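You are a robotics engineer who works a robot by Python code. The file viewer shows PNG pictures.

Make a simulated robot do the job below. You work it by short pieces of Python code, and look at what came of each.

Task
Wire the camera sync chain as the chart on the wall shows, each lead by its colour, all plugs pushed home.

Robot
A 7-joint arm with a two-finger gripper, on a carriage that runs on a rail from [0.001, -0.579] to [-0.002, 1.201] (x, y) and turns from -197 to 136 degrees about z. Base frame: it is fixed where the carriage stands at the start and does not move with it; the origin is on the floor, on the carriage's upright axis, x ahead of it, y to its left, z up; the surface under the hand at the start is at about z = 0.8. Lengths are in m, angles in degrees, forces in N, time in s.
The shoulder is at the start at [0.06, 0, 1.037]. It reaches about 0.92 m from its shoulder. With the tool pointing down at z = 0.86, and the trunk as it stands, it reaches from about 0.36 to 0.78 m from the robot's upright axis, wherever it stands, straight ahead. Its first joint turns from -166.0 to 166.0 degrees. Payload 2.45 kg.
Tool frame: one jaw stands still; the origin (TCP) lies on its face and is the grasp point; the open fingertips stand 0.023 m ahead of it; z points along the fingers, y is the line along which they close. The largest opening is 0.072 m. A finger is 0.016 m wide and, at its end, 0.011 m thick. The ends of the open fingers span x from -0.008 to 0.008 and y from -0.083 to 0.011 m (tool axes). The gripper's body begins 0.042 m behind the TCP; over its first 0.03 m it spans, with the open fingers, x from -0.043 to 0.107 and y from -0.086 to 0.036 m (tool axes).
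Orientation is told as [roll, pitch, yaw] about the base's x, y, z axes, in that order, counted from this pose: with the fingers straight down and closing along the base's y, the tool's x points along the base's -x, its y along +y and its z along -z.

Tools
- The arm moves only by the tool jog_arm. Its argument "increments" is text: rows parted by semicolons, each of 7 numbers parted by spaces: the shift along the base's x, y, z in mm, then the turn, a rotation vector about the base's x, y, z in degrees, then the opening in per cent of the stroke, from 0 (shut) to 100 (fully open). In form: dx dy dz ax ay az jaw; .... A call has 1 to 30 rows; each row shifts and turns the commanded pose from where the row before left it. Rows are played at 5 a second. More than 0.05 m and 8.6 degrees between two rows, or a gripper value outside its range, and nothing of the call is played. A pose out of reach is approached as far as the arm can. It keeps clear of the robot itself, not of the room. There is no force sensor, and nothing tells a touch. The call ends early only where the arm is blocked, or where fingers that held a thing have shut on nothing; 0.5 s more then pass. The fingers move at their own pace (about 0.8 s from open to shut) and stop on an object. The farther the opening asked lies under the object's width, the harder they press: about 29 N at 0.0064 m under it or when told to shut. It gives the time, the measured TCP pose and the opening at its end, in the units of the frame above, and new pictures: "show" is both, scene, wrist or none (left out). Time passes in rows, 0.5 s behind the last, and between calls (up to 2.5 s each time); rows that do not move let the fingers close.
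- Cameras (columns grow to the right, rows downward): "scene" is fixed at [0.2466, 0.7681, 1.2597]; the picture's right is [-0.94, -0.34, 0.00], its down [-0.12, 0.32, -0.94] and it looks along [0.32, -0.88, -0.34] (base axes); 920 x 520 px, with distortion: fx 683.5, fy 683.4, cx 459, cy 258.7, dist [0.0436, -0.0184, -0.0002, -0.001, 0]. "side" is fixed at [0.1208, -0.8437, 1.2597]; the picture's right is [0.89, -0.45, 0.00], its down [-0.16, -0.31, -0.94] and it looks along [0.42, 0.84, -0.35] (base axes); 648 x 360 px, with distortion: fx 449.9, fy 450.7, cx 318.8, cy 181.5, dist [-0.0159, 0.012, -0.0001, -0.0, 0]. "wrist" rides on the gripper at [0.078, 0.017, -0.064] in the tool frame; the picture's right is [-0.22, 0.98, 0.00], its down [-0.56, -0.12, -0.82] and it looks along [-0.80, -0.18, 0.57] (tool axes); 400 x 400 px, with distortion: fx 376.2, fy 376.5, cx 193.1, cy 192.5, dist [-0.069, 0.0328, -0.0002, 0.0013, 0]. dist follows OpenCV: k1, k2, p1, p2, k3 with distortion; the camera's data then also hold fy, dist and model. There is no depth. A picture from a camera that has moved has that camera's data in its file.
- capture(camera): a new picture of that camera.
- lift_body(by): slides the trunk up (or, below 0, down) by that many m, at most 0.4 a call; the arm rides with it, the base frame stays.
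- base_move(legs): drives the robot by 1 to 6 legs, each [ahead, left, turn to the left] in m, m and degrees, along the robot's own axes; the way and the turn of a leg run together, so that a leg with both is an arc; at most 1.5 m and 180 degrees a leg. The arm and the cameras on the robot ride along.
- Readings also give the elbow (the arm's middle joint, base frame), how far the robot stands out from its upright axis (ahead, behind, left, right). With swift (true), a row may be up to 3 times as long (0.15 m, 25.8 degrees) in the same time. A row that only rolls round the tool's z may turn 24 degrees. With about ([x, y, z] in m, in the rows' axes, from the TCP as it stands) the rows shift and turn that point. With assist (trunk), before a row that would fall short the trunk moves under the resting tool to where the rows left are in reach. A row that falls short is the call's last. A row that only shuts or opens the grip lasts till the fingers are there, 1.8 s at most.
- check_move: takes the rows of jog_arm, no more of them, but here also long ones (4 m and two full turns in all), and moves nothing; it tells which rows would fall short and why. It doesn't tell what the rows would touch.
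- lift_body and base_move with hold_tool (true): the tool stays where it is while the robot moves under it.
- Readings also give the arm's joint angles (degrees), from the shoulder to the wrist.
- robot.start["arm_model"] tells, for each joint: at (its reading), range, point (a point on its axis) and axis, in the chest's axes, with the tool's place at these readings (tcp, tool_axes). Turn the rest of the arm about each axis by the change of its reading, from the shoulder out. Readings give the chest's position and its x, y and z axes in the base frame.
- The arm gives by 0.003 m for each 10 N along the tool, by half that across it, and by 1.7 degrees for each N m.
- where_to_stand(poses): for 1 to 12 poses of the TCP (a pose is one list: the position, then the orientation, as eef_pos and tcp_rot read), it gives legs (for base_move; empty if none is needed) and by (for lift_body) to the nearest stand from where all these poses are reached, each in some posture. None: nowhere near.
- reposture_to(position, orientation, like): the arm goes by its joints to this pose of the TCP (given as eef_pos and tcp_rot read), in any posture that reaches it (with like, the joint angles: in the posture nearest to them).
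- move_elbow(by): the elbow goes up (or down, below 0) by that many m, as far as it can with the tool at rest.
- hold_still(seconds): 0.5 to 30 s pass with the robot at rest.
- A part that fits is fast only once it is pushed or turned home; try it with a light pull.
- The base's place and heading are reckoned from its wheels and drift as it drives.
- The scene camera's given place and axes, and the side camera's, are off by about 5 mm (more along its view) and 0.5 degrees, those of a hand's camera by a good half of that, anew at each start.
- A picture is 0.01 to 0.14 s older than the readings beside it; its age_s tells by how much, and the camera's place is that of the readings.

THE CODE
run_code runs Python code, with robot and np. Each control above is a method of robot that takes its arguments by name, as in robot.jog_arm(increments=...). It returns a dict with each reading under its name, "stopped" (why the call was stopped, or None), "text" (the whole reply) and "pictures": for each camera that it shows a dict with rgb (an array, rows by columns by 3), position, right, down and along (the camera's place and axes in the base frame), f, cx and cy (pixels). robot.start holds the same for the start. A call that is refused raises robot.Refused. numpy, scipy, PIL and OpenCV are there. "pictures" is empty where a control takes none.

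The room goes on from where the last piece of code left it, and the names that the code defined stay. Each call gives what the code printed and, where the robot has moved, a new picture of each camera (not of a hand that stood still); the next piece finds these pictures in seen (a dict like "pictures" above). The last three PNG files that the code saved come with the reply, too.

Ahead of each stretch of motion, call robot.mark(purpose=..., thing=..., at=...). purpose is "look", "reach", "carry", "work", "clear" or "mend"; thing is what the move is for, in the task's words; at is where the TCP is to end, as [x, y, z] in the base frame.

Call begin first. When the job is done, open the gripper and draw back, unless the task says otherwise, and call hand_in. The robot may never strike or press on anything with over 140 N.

Request:
begin()

```text
The code runs in /workdir/runs/start0.
t: 0.0
eef_pos: [0.4559, -0.1851, 1.1431]
tcp_rot: [0.0, -0.1, 0.1]
opening: 0.0718
joint angles: [-0.8, 14.6, -31.9, 101.8, -13.6, 77.9, -55.7]
elbow: [0.1922, -0.017, 1.4214]
trunk travel left (down, up): [-0.52, 0.07]
robot x, y, heading: [0.0005, 0.0026, 0.1]
stands out: [0.52, 0.228, 1.411, 0.789]
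chest position: [-0.0003, 0.0005, 1.0375]
chest axes: [[1.0, 0.0, 0.0], [0.0, 1.0, 0.0], [0.0, 0.0, 1.0]]
at 0 s; pictures: scene, wrist, side
```

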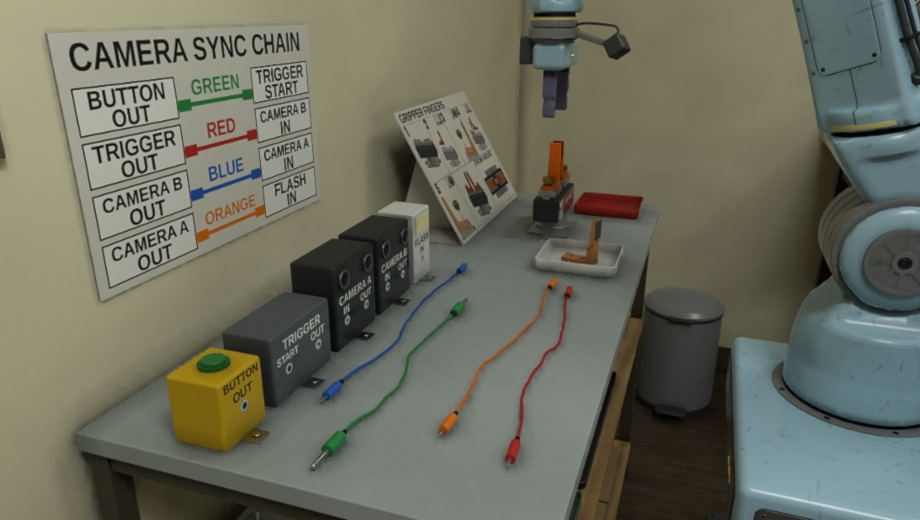

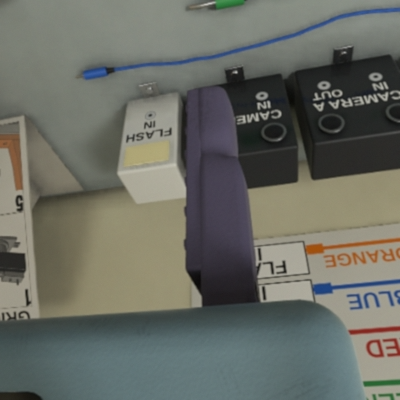

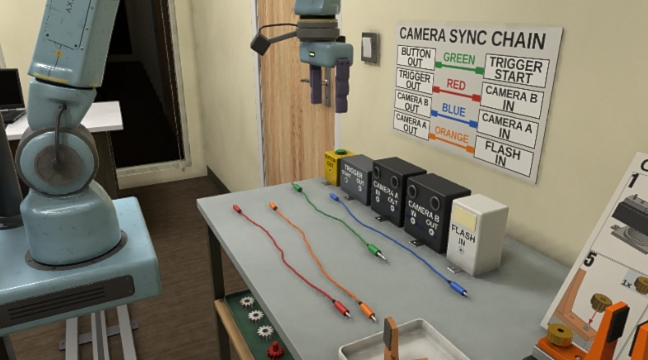

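```python
import cv2, json, os
from PIL import Image
print(robot.start.keys())
for k,v in robot.start.items():
    if k!='pictures': print(k, v)
for k,p in robot.start['pictures'].items():
    print(k, {a:(b if a!='rgb' else b.shape) for a,b in p.items()})
def crop(p,x0,y0,x1,y1,s,name,grid=True):
    im=p['rgb'] if isinstance(p,dict) else p
    c=im[y0:y1,x0:x1]
    c=cv2.resize(c,None,fx=s,fy=s,interpolation=cv2.INTER_CUBIC).copy()
    if grid:
        step=10 if s>=6 else 20
        for x in range((x0//step+1)*step,x1,step):
            X=int((x-x0+0.5)*s); cv2.line(c,(X,0),(X,8),(255,255,0),1); cv2.putText(c,str(x),(X-12,20),0,0.35,(255,255,0),1)
        for y in range((y0//step+1)*step,y1,step):
            Y=int((y-y0+0.5)*s); cv2.line(c,(0,Y),(8,Y),(255,255,0),1); cv2.putText(c,str(y),(10,Y+4),0,0.35,(255,255,0),1)
    Image.fromarray(c).save(name)
P=robot.start['pictures']
crop(P['scene'],150,190,480,480,4,'a.png')
crop(P['side'],220,130,520,330,5,'b.png')
crop(P['wrist'],0,0,400,400,3,'c.png')
```

```text
dict_keys(['stopped', 'text', 't', 'eef_pos', 'tcp_rot', 'opening', 'joint angles', 'elbow', 'trunk travel left (down, up)', 'robot x, y, heading', 'stands out', 'chest position', 'chest axes', 'pictures', 'arm_model'])
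stopped None
text t: 0.0
eef_pos: [0.4559, -0.1851, 1.1431]
tcp_rot: [0.0, -0.1, 0.1]
opening: 0.0718
joint angles: [-0.8, 14.6, -31.9, 101.8, -13.6, 77.9, -55.7]
elbow: [0.1922, -0.017, 1.4214]
trunk travel left (down, up): [-0.52, 0.07]
robot x, y, heading: [0.0005, 0.0026, 0.1]
stands out: [0.52, 0.228, 1.411, 0.789]
chest position: [-0.0003, 0.0005, 1.0375]
chest axes: [[1.0, 0.0, 0.0], [0.0, 1.0, 0.0], [0.0, 0.0, 1.0]]
t 0.0
eef_pos [0.4559, -0.1851, 1.1431]
tcp_rot [0.0, -0.1, 0.1]
opening 0.0718
joint angles [-0.8, 14.6, -31.9, 101.8, -13.6, 77.9, -55.7]
elbow [0.1922, -0.017, 1.4214]
trunk travel left (down, up) [-0.52, 0.07]
robot x, y, heading [0.0005, 0.0026, 0.1]
stands out [0.52, 0.228, 1.411, 0.789]
chest position [-0.0003, 0.0005, 1.0375]
chest axes [[1.0, 0.0, 0.0], [0.0, 1.0, 0.0], [0.0, 0.0, 1.0]]
arm_model {'at': [-0.82, 14.58, -31.92, 101.82, -13.57, 77.85, -55.71], 'range': [[-164.0, 164.0], [-84.0, 118.0], [-147.0, 147.0], [2.0, 147.0], [-164.0, 164.0], [-164.0, 164.0], [-172.0, 172.0]], 'point': [[0.06, 0.0, -0.1684], [0.06, 0.0, 0.0], [0.0907, 0.0005, 0.1178], [0.1939, -0.0183, 0.3846], [0.2887, -0.0748, 0.377], [0.4561, -0.1864, 0.2872], [0.4562, -0.1864, 0.2172]], 'axis': [[0.0, 0.0, -1.0], [-0.0144, 0.9999, 0.0], [0.2518, 0.0036, 0.9678], [0.4994, 0.8561, -0.1331], [0.7599, -0.5066, -0.4074], [0.7158, 0.488, -0.4995], [0.0009, 0.0002, -1.0]], 'slides': [False, False, False, False, False, False, False], 'tcp': [0.4563, -0.1864, 0.1056], 'tool_axes': [[-1.0, 0.0, -0.0009], [0.0, 1.0, 0.0002], [0.0009, 0.0002, -1.0]]}
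scene {'position': array([0.2466, 0.7681, 1.2597]), 'right': array([-0.9402, -0.3408,  0.    ]), 'down': array([-0.1163,  0.3208, -0.94  ]), 'along': array([ 0.3203, -0.8837, -0.3412]), 'f': 683.5, 'cx': 459.0, 'cy': 258.7, 'fy': 683.4, 'dist': array([ 0.0436, -0.0184, -0.0002, -0.001 ,  0.    ]), 'model': 'radial', 'age_s': 0.039, 'rgb': (520, 920, 3)}
wrist {'position': array([ 0.377 , -0.1693,  1.2075]), 'right': array([2.175e-01, 9.760e-01, 8.000e-04]), 'down': array([ 0.5596, -0.1252,  0.8193]), 'along': array([ 0.7998, -0.1777, -0.5735]), 'f': 376.2, 'cx': 193.1, 'cy': 192.5, 'fy': 376.5, 'dist': array([-0.069 ,  0.0328, -0.0002,  0.0013,  0.    ]), 'model': 'radial', 'age_s': 0.021, 'rgb': (400, 400, 3)}
side {'position': array([ 0.1208, -0.8437,  1.2597]), 'right': array([ 0.8921, -0.4519,  0.    ]), 'down': array([-0.1571, -0.3102, -0.9376]), 'along': array([ 0.4237,  0.8364, -0.3478]), 'f': 449.9, 'cx': 318.8, 'cy': 181.5, 'fy': 450.7, 'dist': array([-0.0159,  0.012 , -0.0001, -0.    ,  0.    ]), 'model': 'radial', 'age_s': 0.054, 'rgb': (360, 648, 3)}
at 0 s; pictures: a.png, b.png, c.png
```

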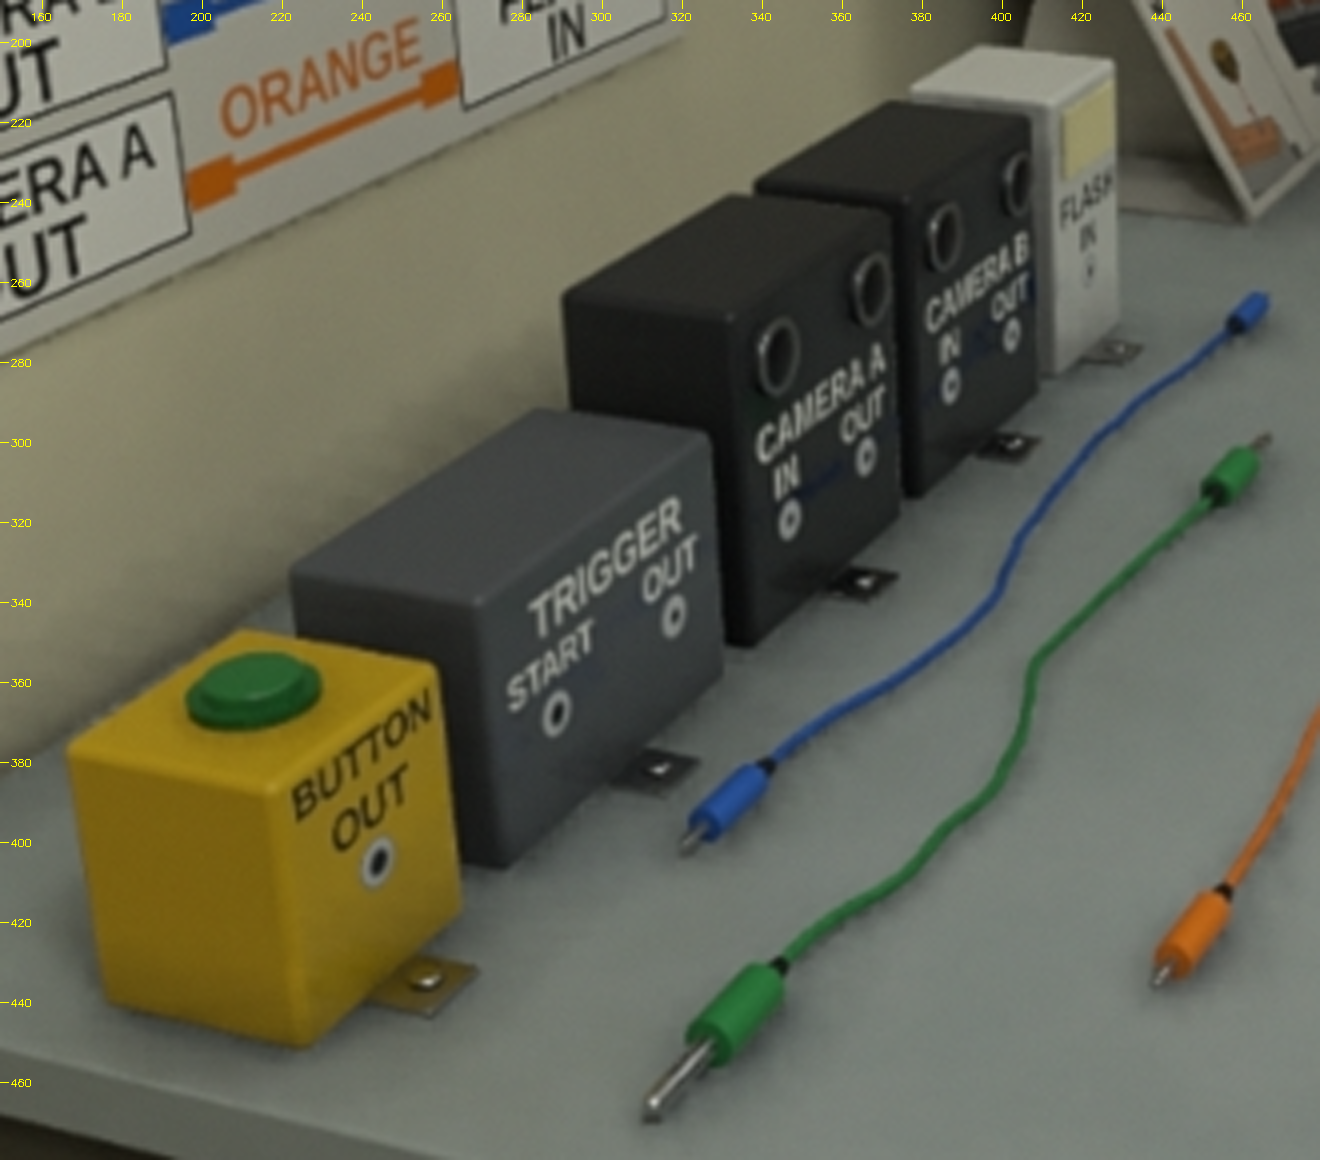

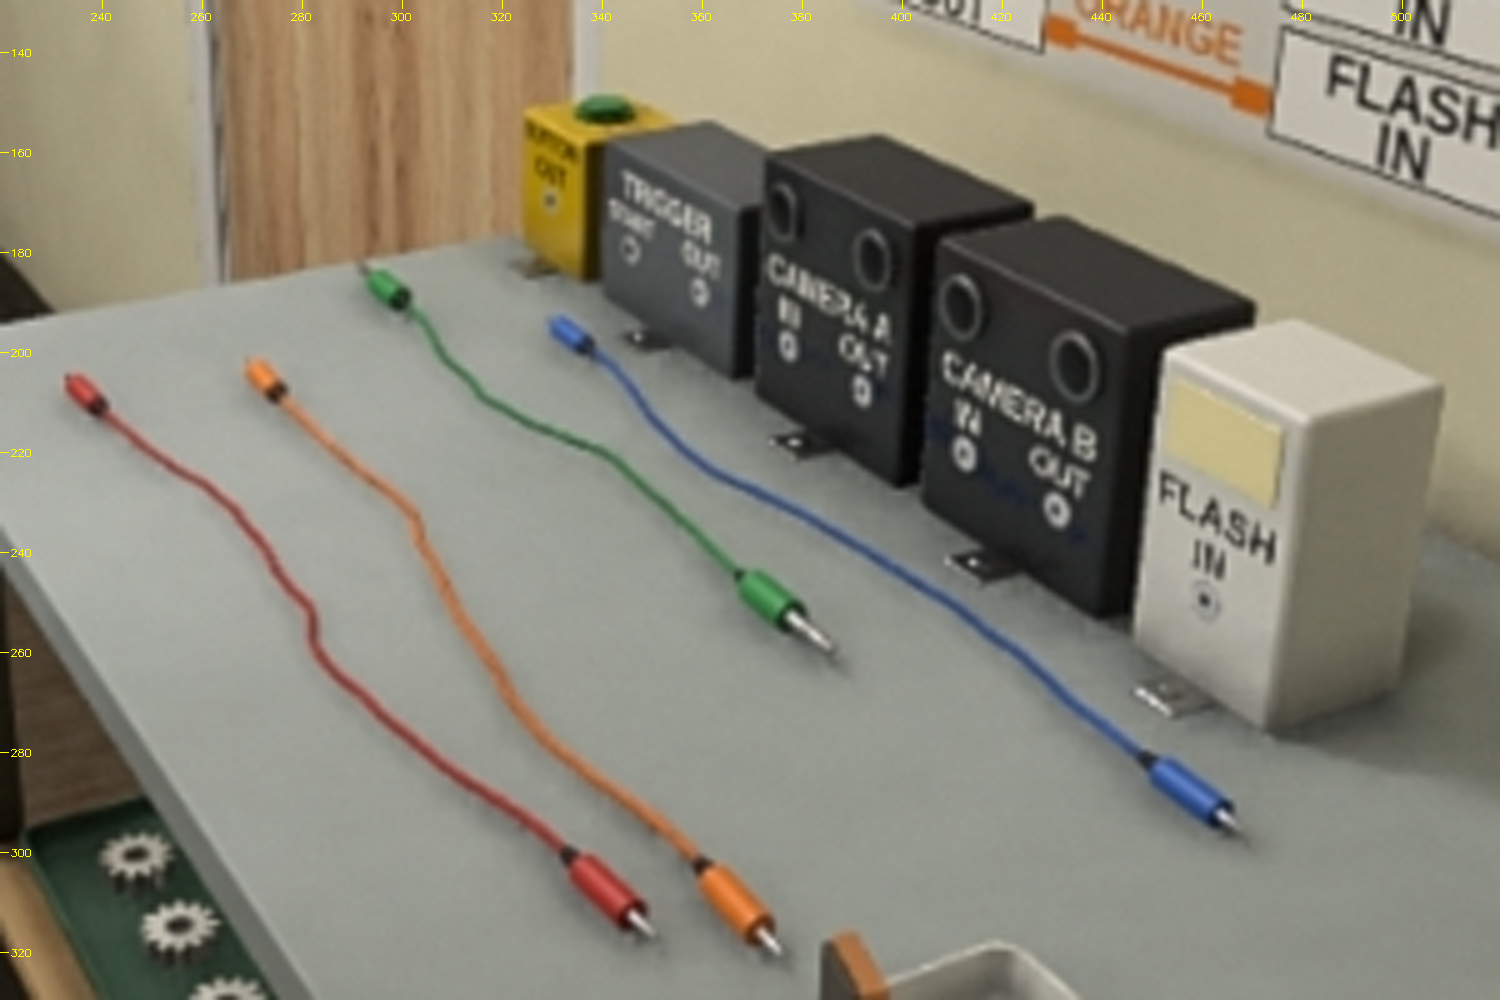

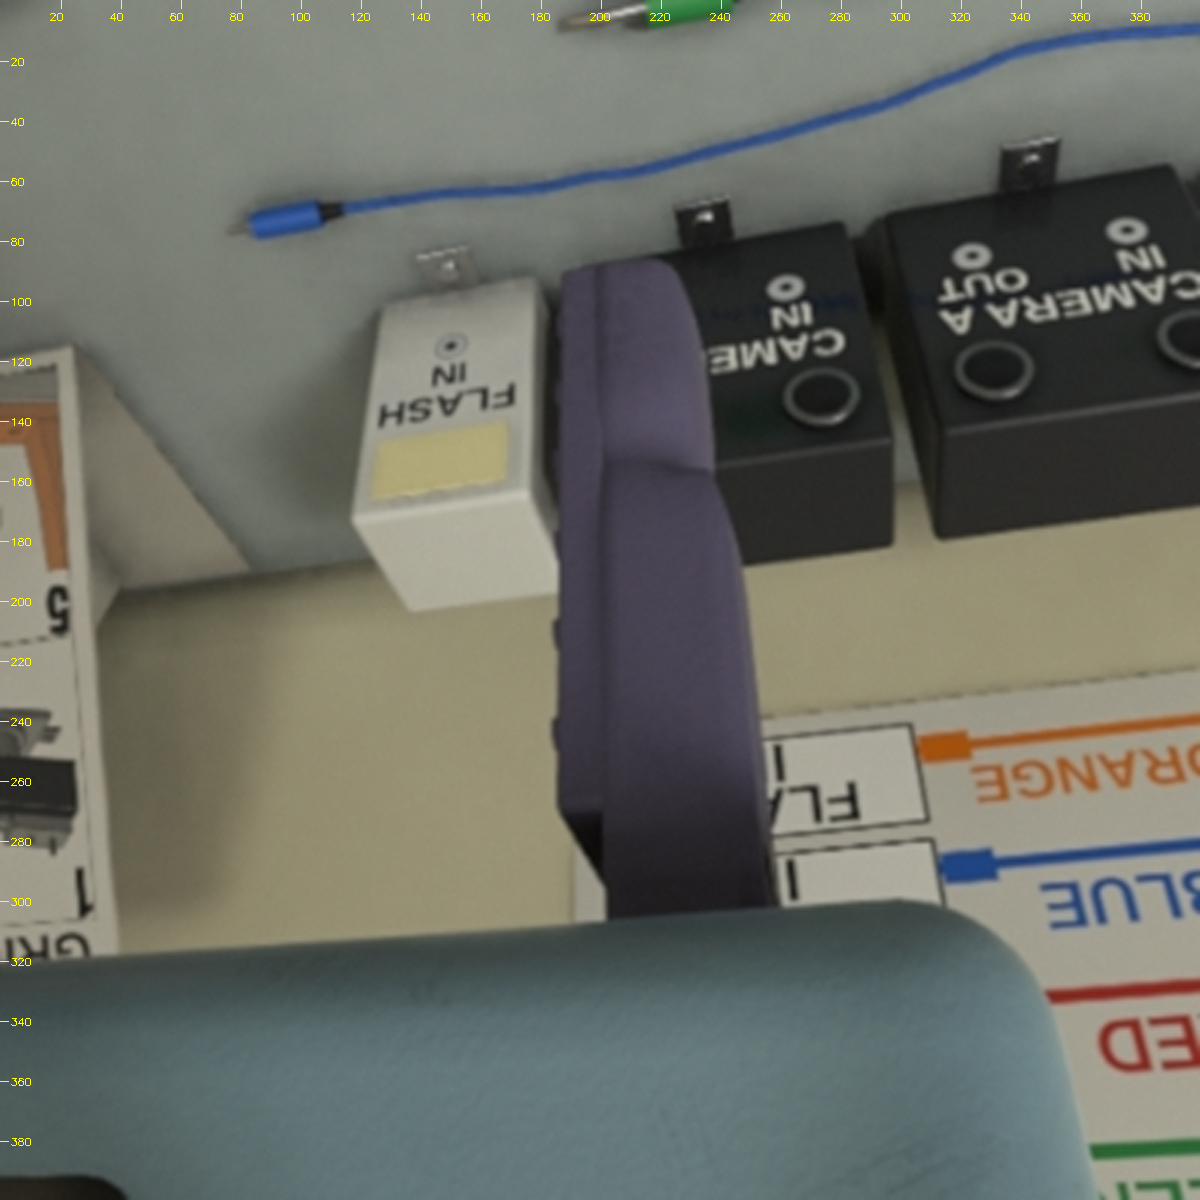

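```python
def cap(cam,n=1):
    ims=[]
    for i in range(n):
        r=robot.capture(camera=cam)
        p=r['pictures'][cam]; ims.append(p['rgb'].astype(np.float32))
    p=dict(p); p['rgb']=np.clip(np.mean(ims,0)+0.5,0,255).astype(np.uint8); p['rgbf']=np.mean(ims,0)
    p['r']={k:v for k,v in r.items() if k!='pictures'}
    return p
S0=cap('scene',8); D0=cap('side',8); W0=cap('wrist',8)
print(W0['r'])
crop(S0,30,10,330,310,3,'a.png')
crop(S0,420,250,600,480,6,'b.png')
crop(S0,220,240,480,480,5,'c.png')
```

```text
{'stopped': None, 'text': 'taken', 'taken': ''}
at 0 s; pictures: a.png, b.png, c.png
```

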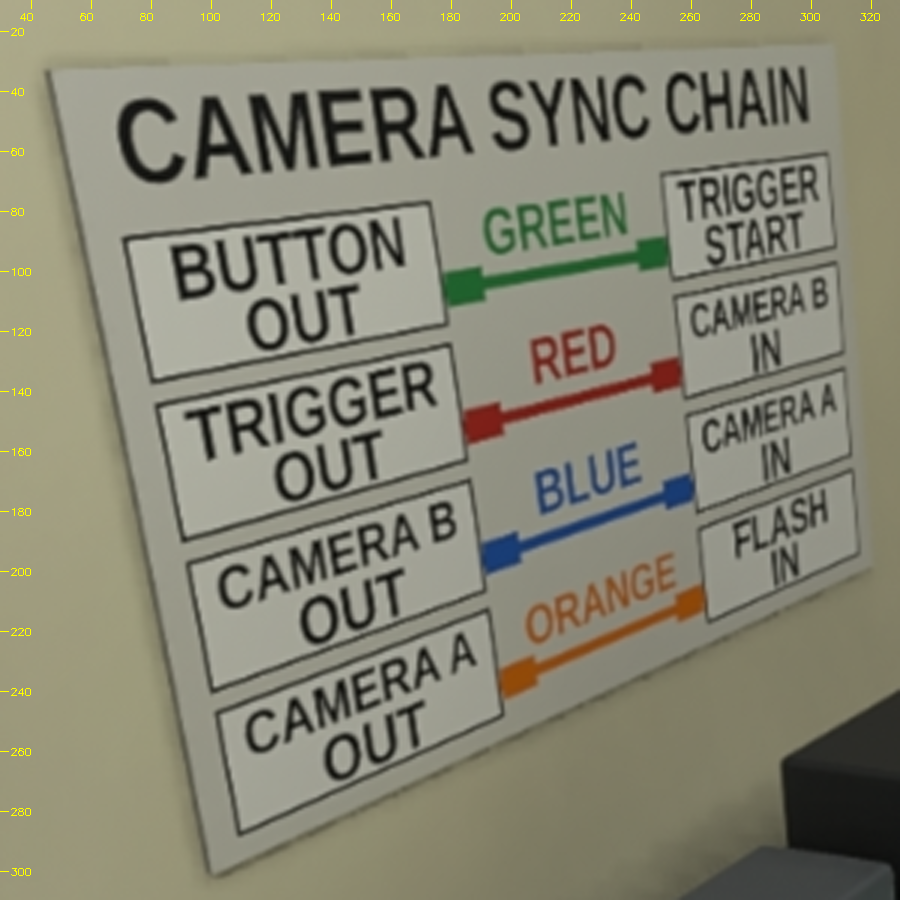

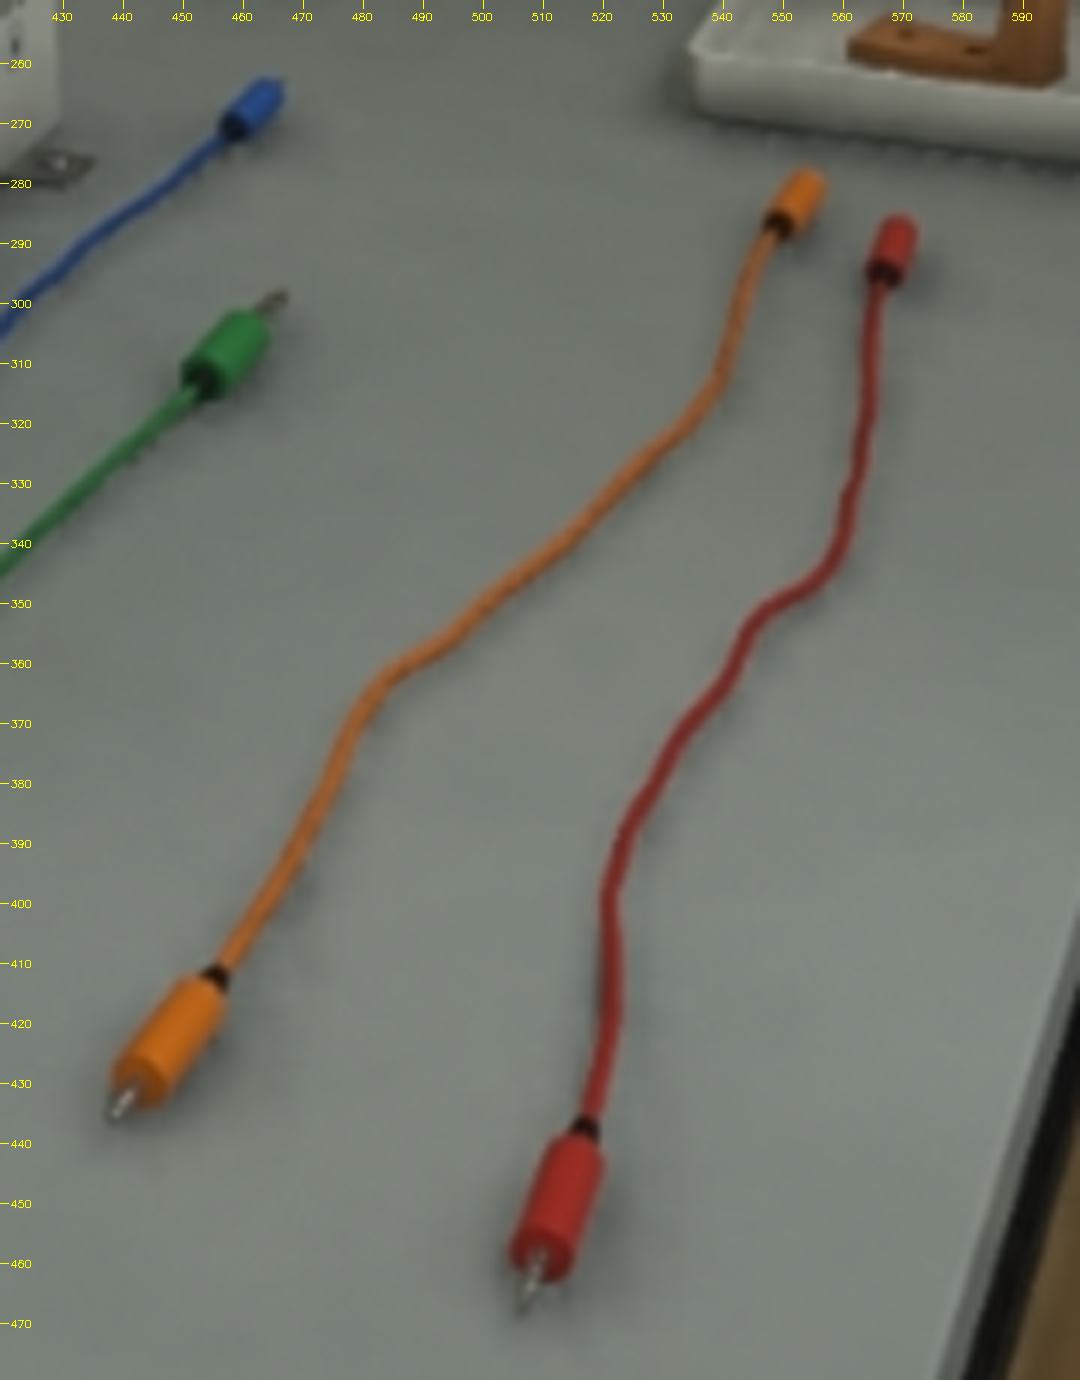

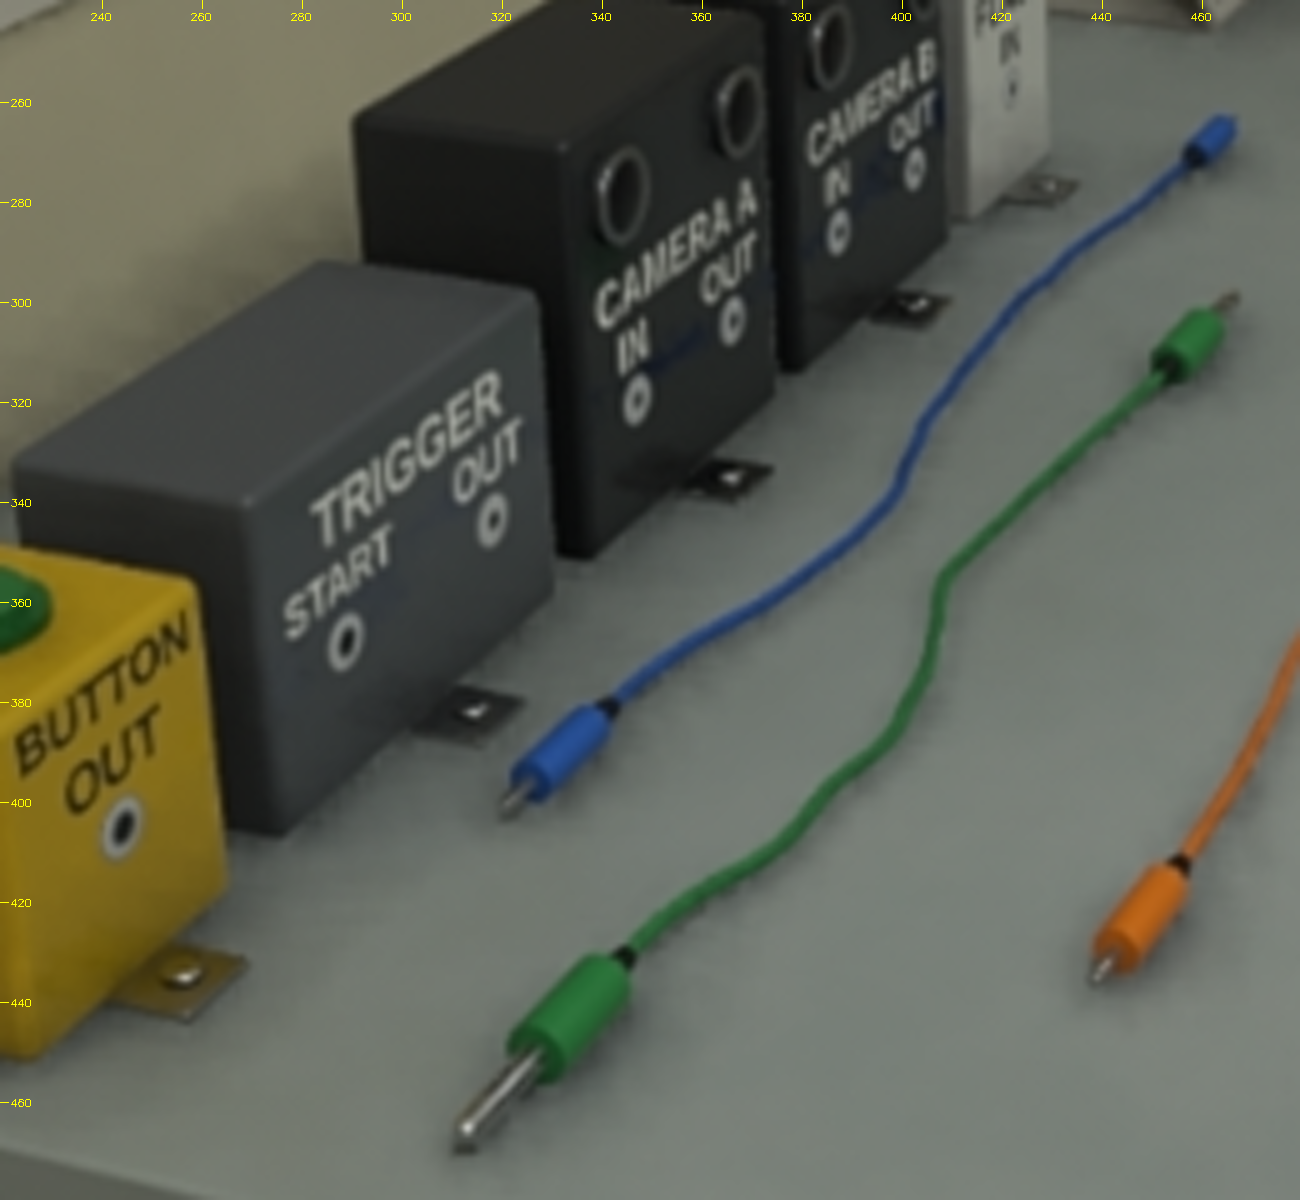

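```python
from scipy.spatial.transform import Rotation as Rot
from scipy.optimize import least_squares
np.set_printoptions(precision=4,suppress=True,linewidth=160)
def Kof(p): return np.array([[p['f'],0,p['cx']],[0,p.get('fy',p['f']),p['cy']],[0,0,1.]])
def Rof(p):
    R=np.array([p['right'],p['down'],p['along']],float).T
    u,s,vt=np.linalg.svd(R); return u@vt
def undist(p,uv):
    uv=np.array(uv,float).reshape(-1,1,2)
    n=cv2.undistortPoints(uv,Kof(p),np.array(p['dist'],float)).reshape(-1,2)
    return np.c_[n,np.ones(len(n))]
def ray(p,uv):
    d=Rof(p)@undist(p,uv)[0]; return np.array(p['position'],float), d/np.linalg.norm(d)
def projc(p,c):
    c=np.array(c,float).reshape(-1,3)
    x=c[:,0]/c[:,2]; y=c[:,1]/c[:,2]; r2=x*x+y*y
    k1,k2,p1,p2,k3=p['dist']; rad=1+k1*r2+k2*r2*r2+k3*r2**3
    xd=x*rad+2*p1*x*y+p2*(r2+2*x*x); yd=y*rad+p1*(r2+2*y*y)+2*p2*x*y
    return np.c_[p['f']*xd+p['cx'],p['fy']*yd+p['cy']]
def proj(p,X):
    X=np.array(X,float); c=(X.reshape(-1,3)-np.array(p['position']))@Rof(p)
    u=projc(p,c); return u[0] if X.ndim==1 else u
def tri(obs):
    A=np.zeros((3,3)); b=np.zeros(3)
    for p,uv in obs:
        o,d=ray(p,uv); M=np.eye(3)-np.outer(d,d); A+=M; b+=M@o
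    X=np.linalg.solve(A,b)
    return X,[np.round(proj(p,X)-uv,1) for p,uv in obs]
def onz(p,uv,z):
    o,d=ray(p,uv); return o+d*(z-o[2])/d[2]
def onx(p,uv,x):
    o,d=ray(p,uv); return o+d*(x-o[0])/d[0]
sock_px={'BO':[(243.9,404.6),(329.6,169.5),None],
'TS':[(288.6,367.8),(345.6,179.2),None],
'TO':[(317.8,343.6),(359.6,188.1),None],
'AI':[(346.8,319.6),(377.3,198.8),(375,76.4)],
'AO':[(365.9,303.6),(392,207.7),(323.6,85)],
'BI':[(387.2,285.8),(412.4,220.2),(261.6,95.6)],
'BOu':[(402.3,273.2),(430.9,231.4),None],
'FI':[(422,257.2),(460.3,249.6),(150,114.8)]}
for k,v in sock_px.items():
    obs=[(p,uv) for p,uv in zip([S0,D0,W0],v) if uv]
    print(k,tri(obs[:2]), tri(obs) if len(obs)>2 else '')
crop(D0,310,140,480,290,8,'a.png')
crop(D0,320,230,480,330,8,'b.png')
crop(D0,220,170,350,230,10,'c.png')
```

```text
BO (array([0.6973, 0.2257, 0.8459]), [array([0.2, 0.2]), array([ 0.1, -0.1])]) 
TS (array([0.6982, 0.1366, 0.8453]), [array([0.1, 0.1]), array([ 0. , -0.1])]) 
TO (array([0.6992, 0.0664, 0.8442]), [array([0.3, 0.4]), array([ 0.1, -0.2])]) 
AI (array([ 0.6999, -0.0134,  0.8439]), [array([0.2, 0.3]), array([ 0.1, -0.2])]) (array([ 0.6997, -0.0163,  0.8431]), [array([1.4, 0.1]), array([0.7, 0.6]), array([2.3, 0.8])])
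AO (array([ 0.7003, -0.0732,  0.844 ]), [array([0.2, 0.3]), array([ 0.2, -0.2])]) (array([ 0.6999, -0.0763,  0.8433]), [array([ 1.4, -0. ]), array([0.8, 0.6]), array([2.2, 0.7])])
BI (array([ 0.7006, -0.148 ,  0.8439]), [array([0.3, 0.4]), array([ 0.2, -0.3])]) (array([ 0.7001, -0.1512,  0.8436]), [array([ 1.4, -0.1]), array([0.9, 0.4]), array([2.2, 0.4])])
BOu (array([ 0.7013, -0.2079,  0.8437]), [array([0.3, 0.4]), array([ 0.2, -0.3])]) 
FI (array([ 0.7011, -0.2928,  0.8435]), [array([0.3, 0.4]), array([ 0.3, -0.4])]) (array([ 0.7003, -0.2959,  0.8437]), [array([ 1.4, -0.2]), array([1.1, 0.3]), array([2.1, 0.1])])
at 0 s; pictures: a.png, b.png, c.png
```

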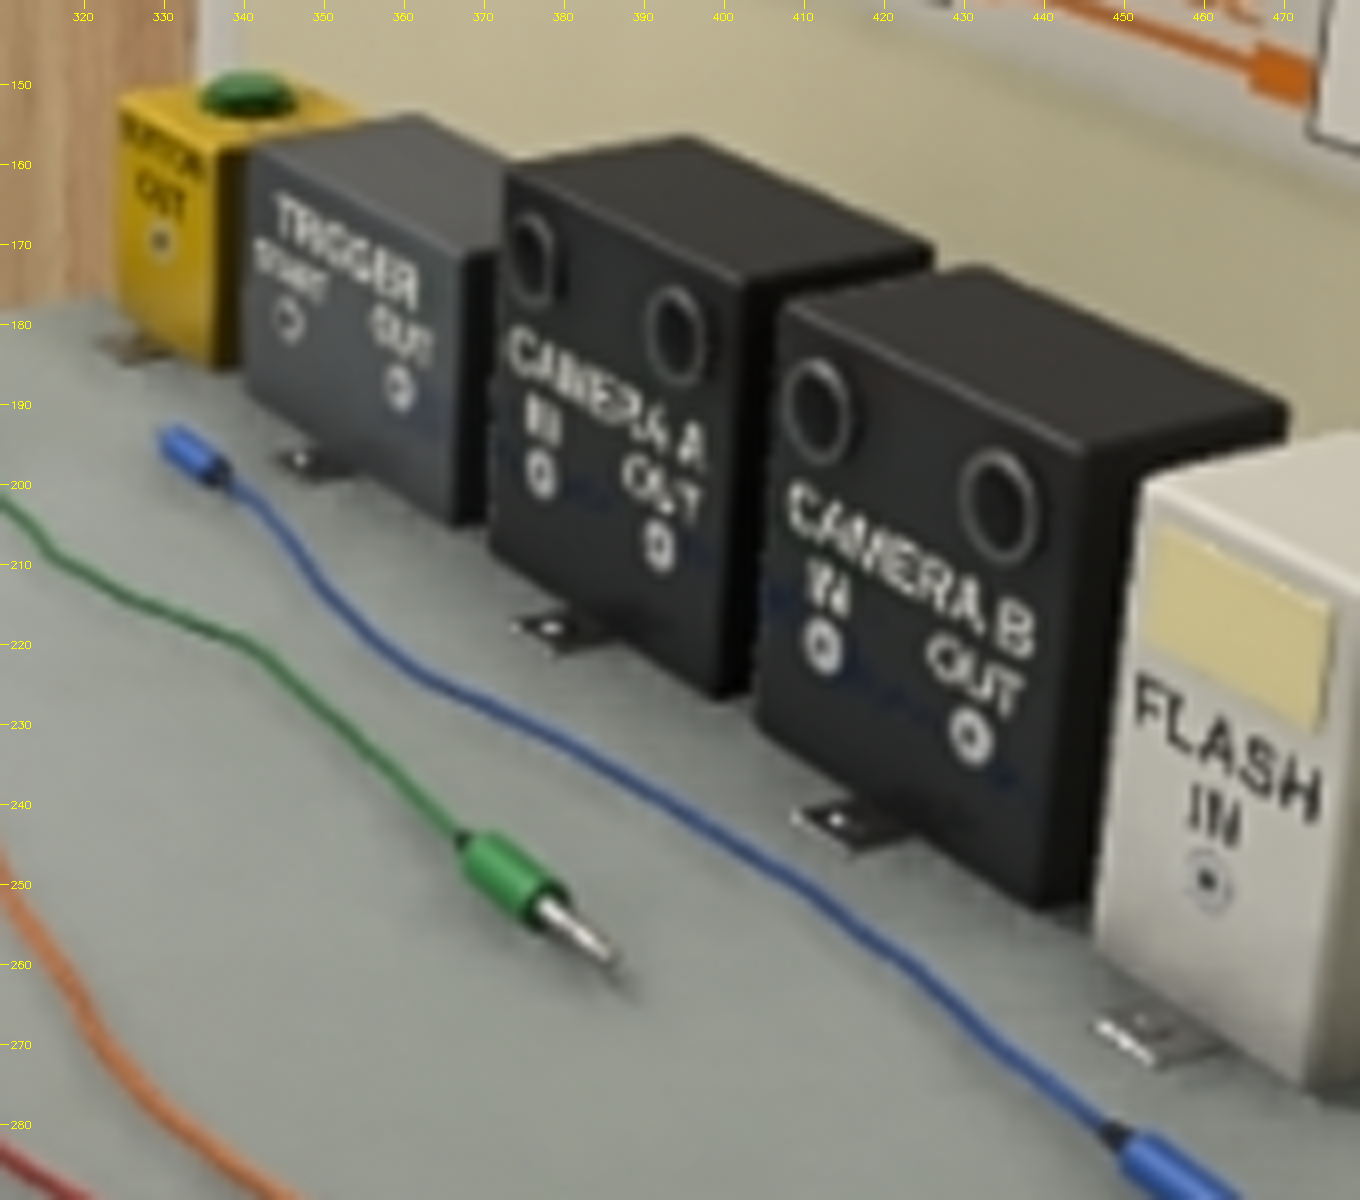

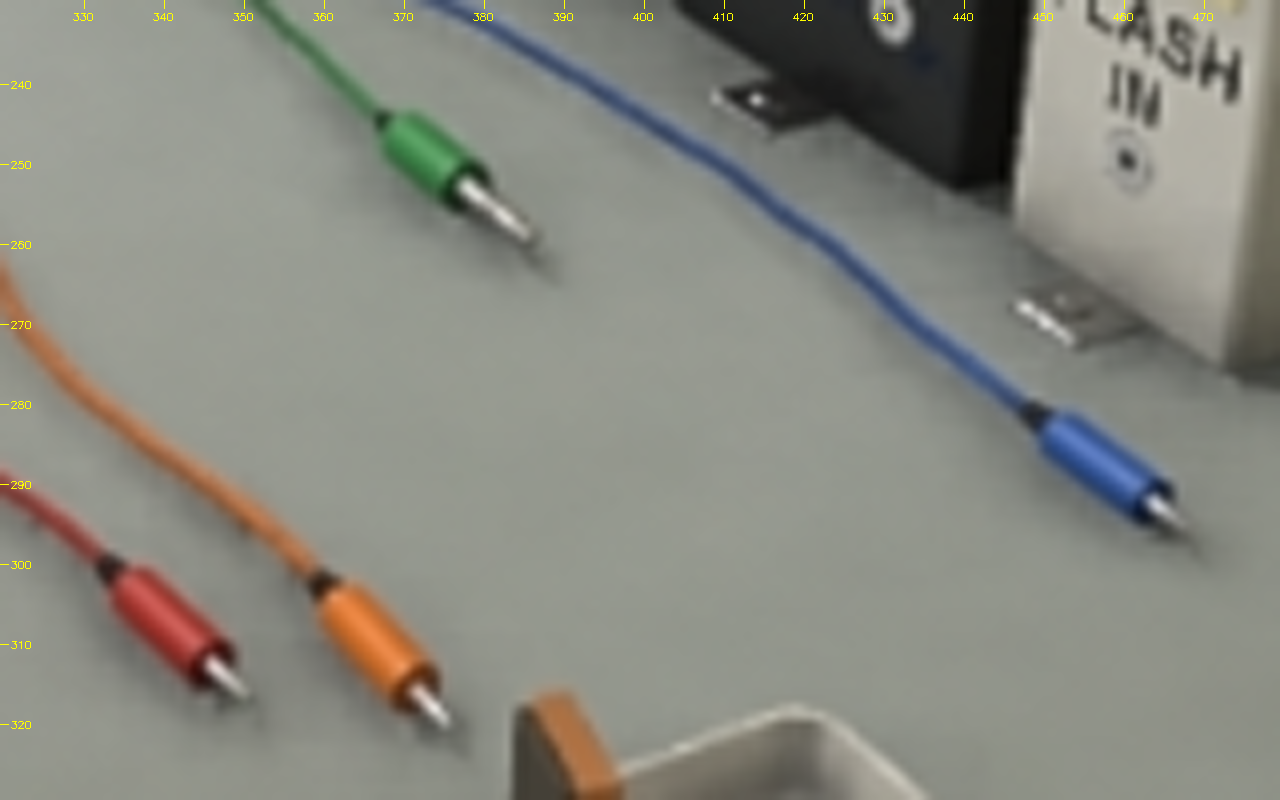

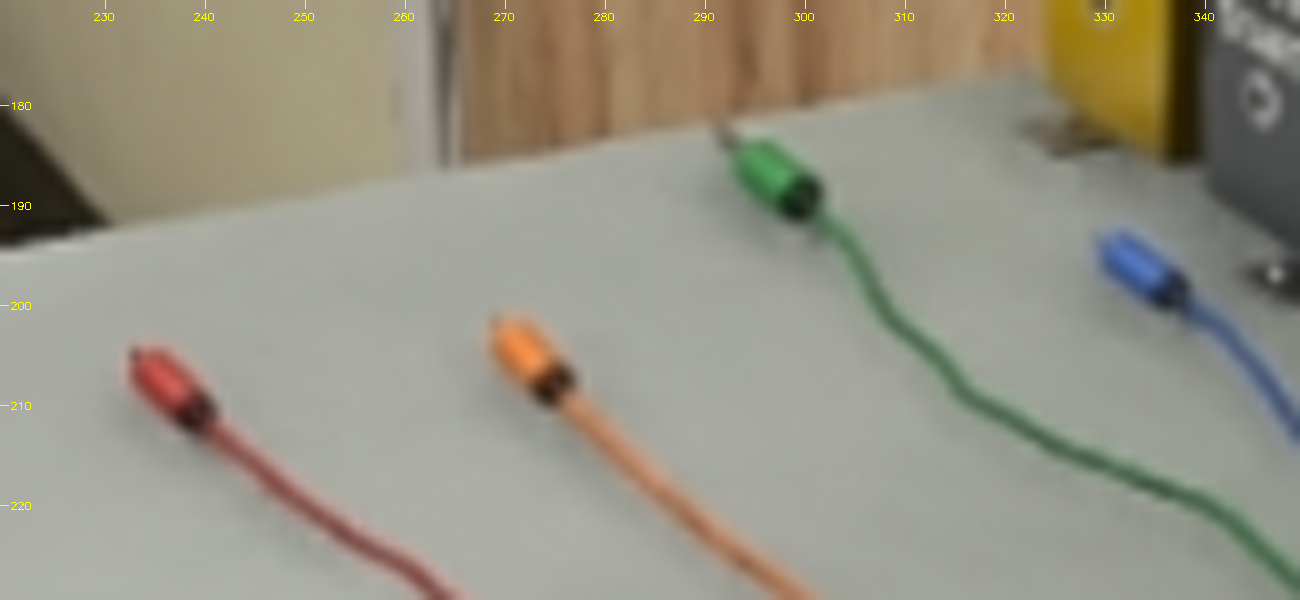

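```python
plug_px={ # body centres: scene, side
'gL':[(333.6,442.6),(297.3,187.2)],'gR':[(457.3,308.3),(373.7,249.6)],
'bL':[(331.6,389.8),(333.2,196.4)],'bR':[(461.5,267.6),(457.6,288.1)],
'oL':[(447.6,422.9),(272.6,205.4)],'oR':[(552,283.3),(366.9,310.6)],
'rL':[(512.3,450.6),(236.6,208.3)],'rR':[(568,291.3),(341.2,307.9)]}
for k,v in plug_px.items():
    print(k,tri(list(zip([S0,D0],v))))
print('bR3',tri(list(zip([S0,D0,W0],plug_px['bR']+[(94.7,72.7)]))))
# screws
for a,b,c in [((256.2,434),(326.5,183),None),((314.3,381.4),(347.2,196.8),None),((365.8,334.8),(378.4,217.8),(343,53)),((402.6,299.9),(414.3,241.8),(234,72))]:
    print('screw',tri([(S0,a),(D0,b)]))
# tips
for k,p,uv in [('gL',S0,(312.4,467.6)),('gR',D0,(386.5,259.8)),('bL',S0,(321,402)),('bR',D0,(467.8,295.8)),('oL',S0,(438.4,436)),('oR',D0,(375.7,320.4)),('rL',S0,(506.7,468)),('rR',D0,(350.6,316.8))]:
    print(k,'tip',onz(p,uv,0.807))
# box corners on x=0.70
for k,p,uv in [('btn tl',S0,(217,387)),('btn tr',S0,(258,356)),('btn bl',S0,(226,451)),('trg tl',S0,(269,339.5)),('trg tr',S0,(327,298)),('trg bl',S0,(276,406)),('A tl',S0,(332.5,268.5)),('A bl',S0,(337,351)),('Fl tr',D0,(481,214)),('Fl br',D0,(474,277)),('Fl tl',D0,(453,199.5))]:
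    print(k,onx(p,uv,0.70))
print(robot.check_move.__doc__, [m for m in dir(robot) if not m.startswith('_')])
```

```text
gL (array([0.5918, 0.216 , 0.814 ]), [array([0.5, 0.6]), array([ 0.2, -0.2])])
gR (array([ 0.5886, -0.1703,  0.8117]), [array([0.6, 0.7]), array([ 0.5, -0.5])])
bL (array([0.651 , 0.1173, 0.8121]), [array([0.6, 0.8]), array([ 0.3, -0.4])])
bR (array([ 0.6461, -0.3505,  0.8096]), [array([0.5, 0.7]), array([ 0.6, -0.7])])
oL (array([0.4883, 0.1356, 0.8113]), [array([1.2, 1.1]), array([ 0.6, -0.5])])
oR (array([ 0.4701, -0.3317,  0.8092]), [array([1. , 0.9]), array([ 1.1, -1. ])])
rL (array([0.4033, 0.1603, 0.8108]), [array([2. , 1.4]), array([ 0.9, -0.5])])
rR (array([ 0.4366, -0.3062,  0.8089]), [array([1.2, 0.9]), array([ 1.2, -0.9])])
bR3 (array([ 0.6448, -0.354 ,  0.8103]), [array([ 1.8, -0.2]), array([1.4, 0.2]), array([2.7, 0.2])])
screw (array([0.6867, 0.2233, 0.808 ]), [array([0.5, 0.7]), array([ 0.2, -0.3])])
screw (array([0.6849, 0.1028, 0.8098]), [array([0.4, 0.6]), array([ 0.2, -0.3])])
screw (array([ 0.686 , -0.042 ,  0.8087]), [array([0.3, 0.4]), array([ 0.2, -0.3])])
screw (array([ 0.6871, -0.1767,  0.809 ]), [array([0.6, 0.8]), array([ 0.5, -0.6])])
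gL tip [0.5971 0.2528 0.807 ]
gR tip [ 0.5912 -0.2105  0.807 ]
bL tip [0.6551 0.138  0.807 ]
bR tip [ 0.6459 -0.3745  0.807 ]
oL tip [0.4933 0.1557 0.807 ]
oR tip [ 0.4676 -0.3582  0.807 ]
rL tip [0.4047 0.1845 0.807 ]
rR tip [ 0.4369 -0.3324  0.807 ]
btn tl [0.7    0.2605 0.8874]
btn tr [0.7    0.1896 0.8881]
btn bl [0.7    0.2597 0.8078]
trg tl [0.7    0.1668 0.8982]
trg tr [0.7    0.0353 0.8976]
trg bl [0.7    0.1663 0.8087]
A tl [0.7    0.0164 0.933 ]
A bl [0.7    0.019  0.8103]
Fl tr [ 0.7    -0.3306  0.9321]
Fl br [ 0.7    -0.3346  0.8064]
Fl tl [ 0.7    -0.2601  0.9334]
None ['Refused', 'start']
at 0 s; pictures: none, as the robot has not moved
```

```python
R0=np.diag([-1.,1,-1])
def Rtool(rpy): return Rot.from_euler('xyz',rpy,degrees=True).as_matrix()@R0
def rpyof(R): return Rot.from_matrix(R@R0.T).as_euler('xyz',degrees=True)
p0=np.array(robot.start['eef_pos']); Rs=Rtool(robot.start['tcp_rot'])
def cropo(p,x0,y0,x1,y1,s,name,lines=[],pts=[],gain=1.0):
    im=np.clip(p['rgb'].astype(float)*gain,0,255).astype(np.uint8)
    crop(im,x0,y0,x1,y1,s,name)
    c=np.array(Image.open(name))
    f=lambda u:(int(round((u[0]-x0+0.5)*s)),int(round((u[1]-y0+0.5)*s)))
    for L in lines:
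        U=proj(p,np.array(L))
        for a,b in zip(U[:-1],U[1:]): cv2.line(c,f(a),f(b),(255,0,255),1,cv2.LINE_AA)
    for X in pts:
        u=proj(p,X) if len(X)==3 else X
        cv2.drawMarker(c,f(u),(255,0,0),cv2.MARKER_CROSS,9,1)
    Image.fromarray(c).save(name)
def rect(x0,x1,y0,y1,z,p,R): return [p+R@np.array(v) for v in [(x0,y0,z),(x1,y0,z),(x1,y1,z),(x0,y1,z),(x0,y0,z)]]
L=[rect(-.043,.107,-.086,.036,-.042,p0,Rs),rect(-.008,.008,0,.011,.023,p0,Rs),rect(-.008,.008,-.083,-.072,.023,p0,Rs)]
cropo(S0,500,0,650,135,8,'a.png',L,[p0,W0['position']],1.4)
cropo(D0,235,0,375,125,8,'b.png',L,[p0,W0['position']],1.2)
```

```text
at 0 s; pictures: a.png, b.png
```

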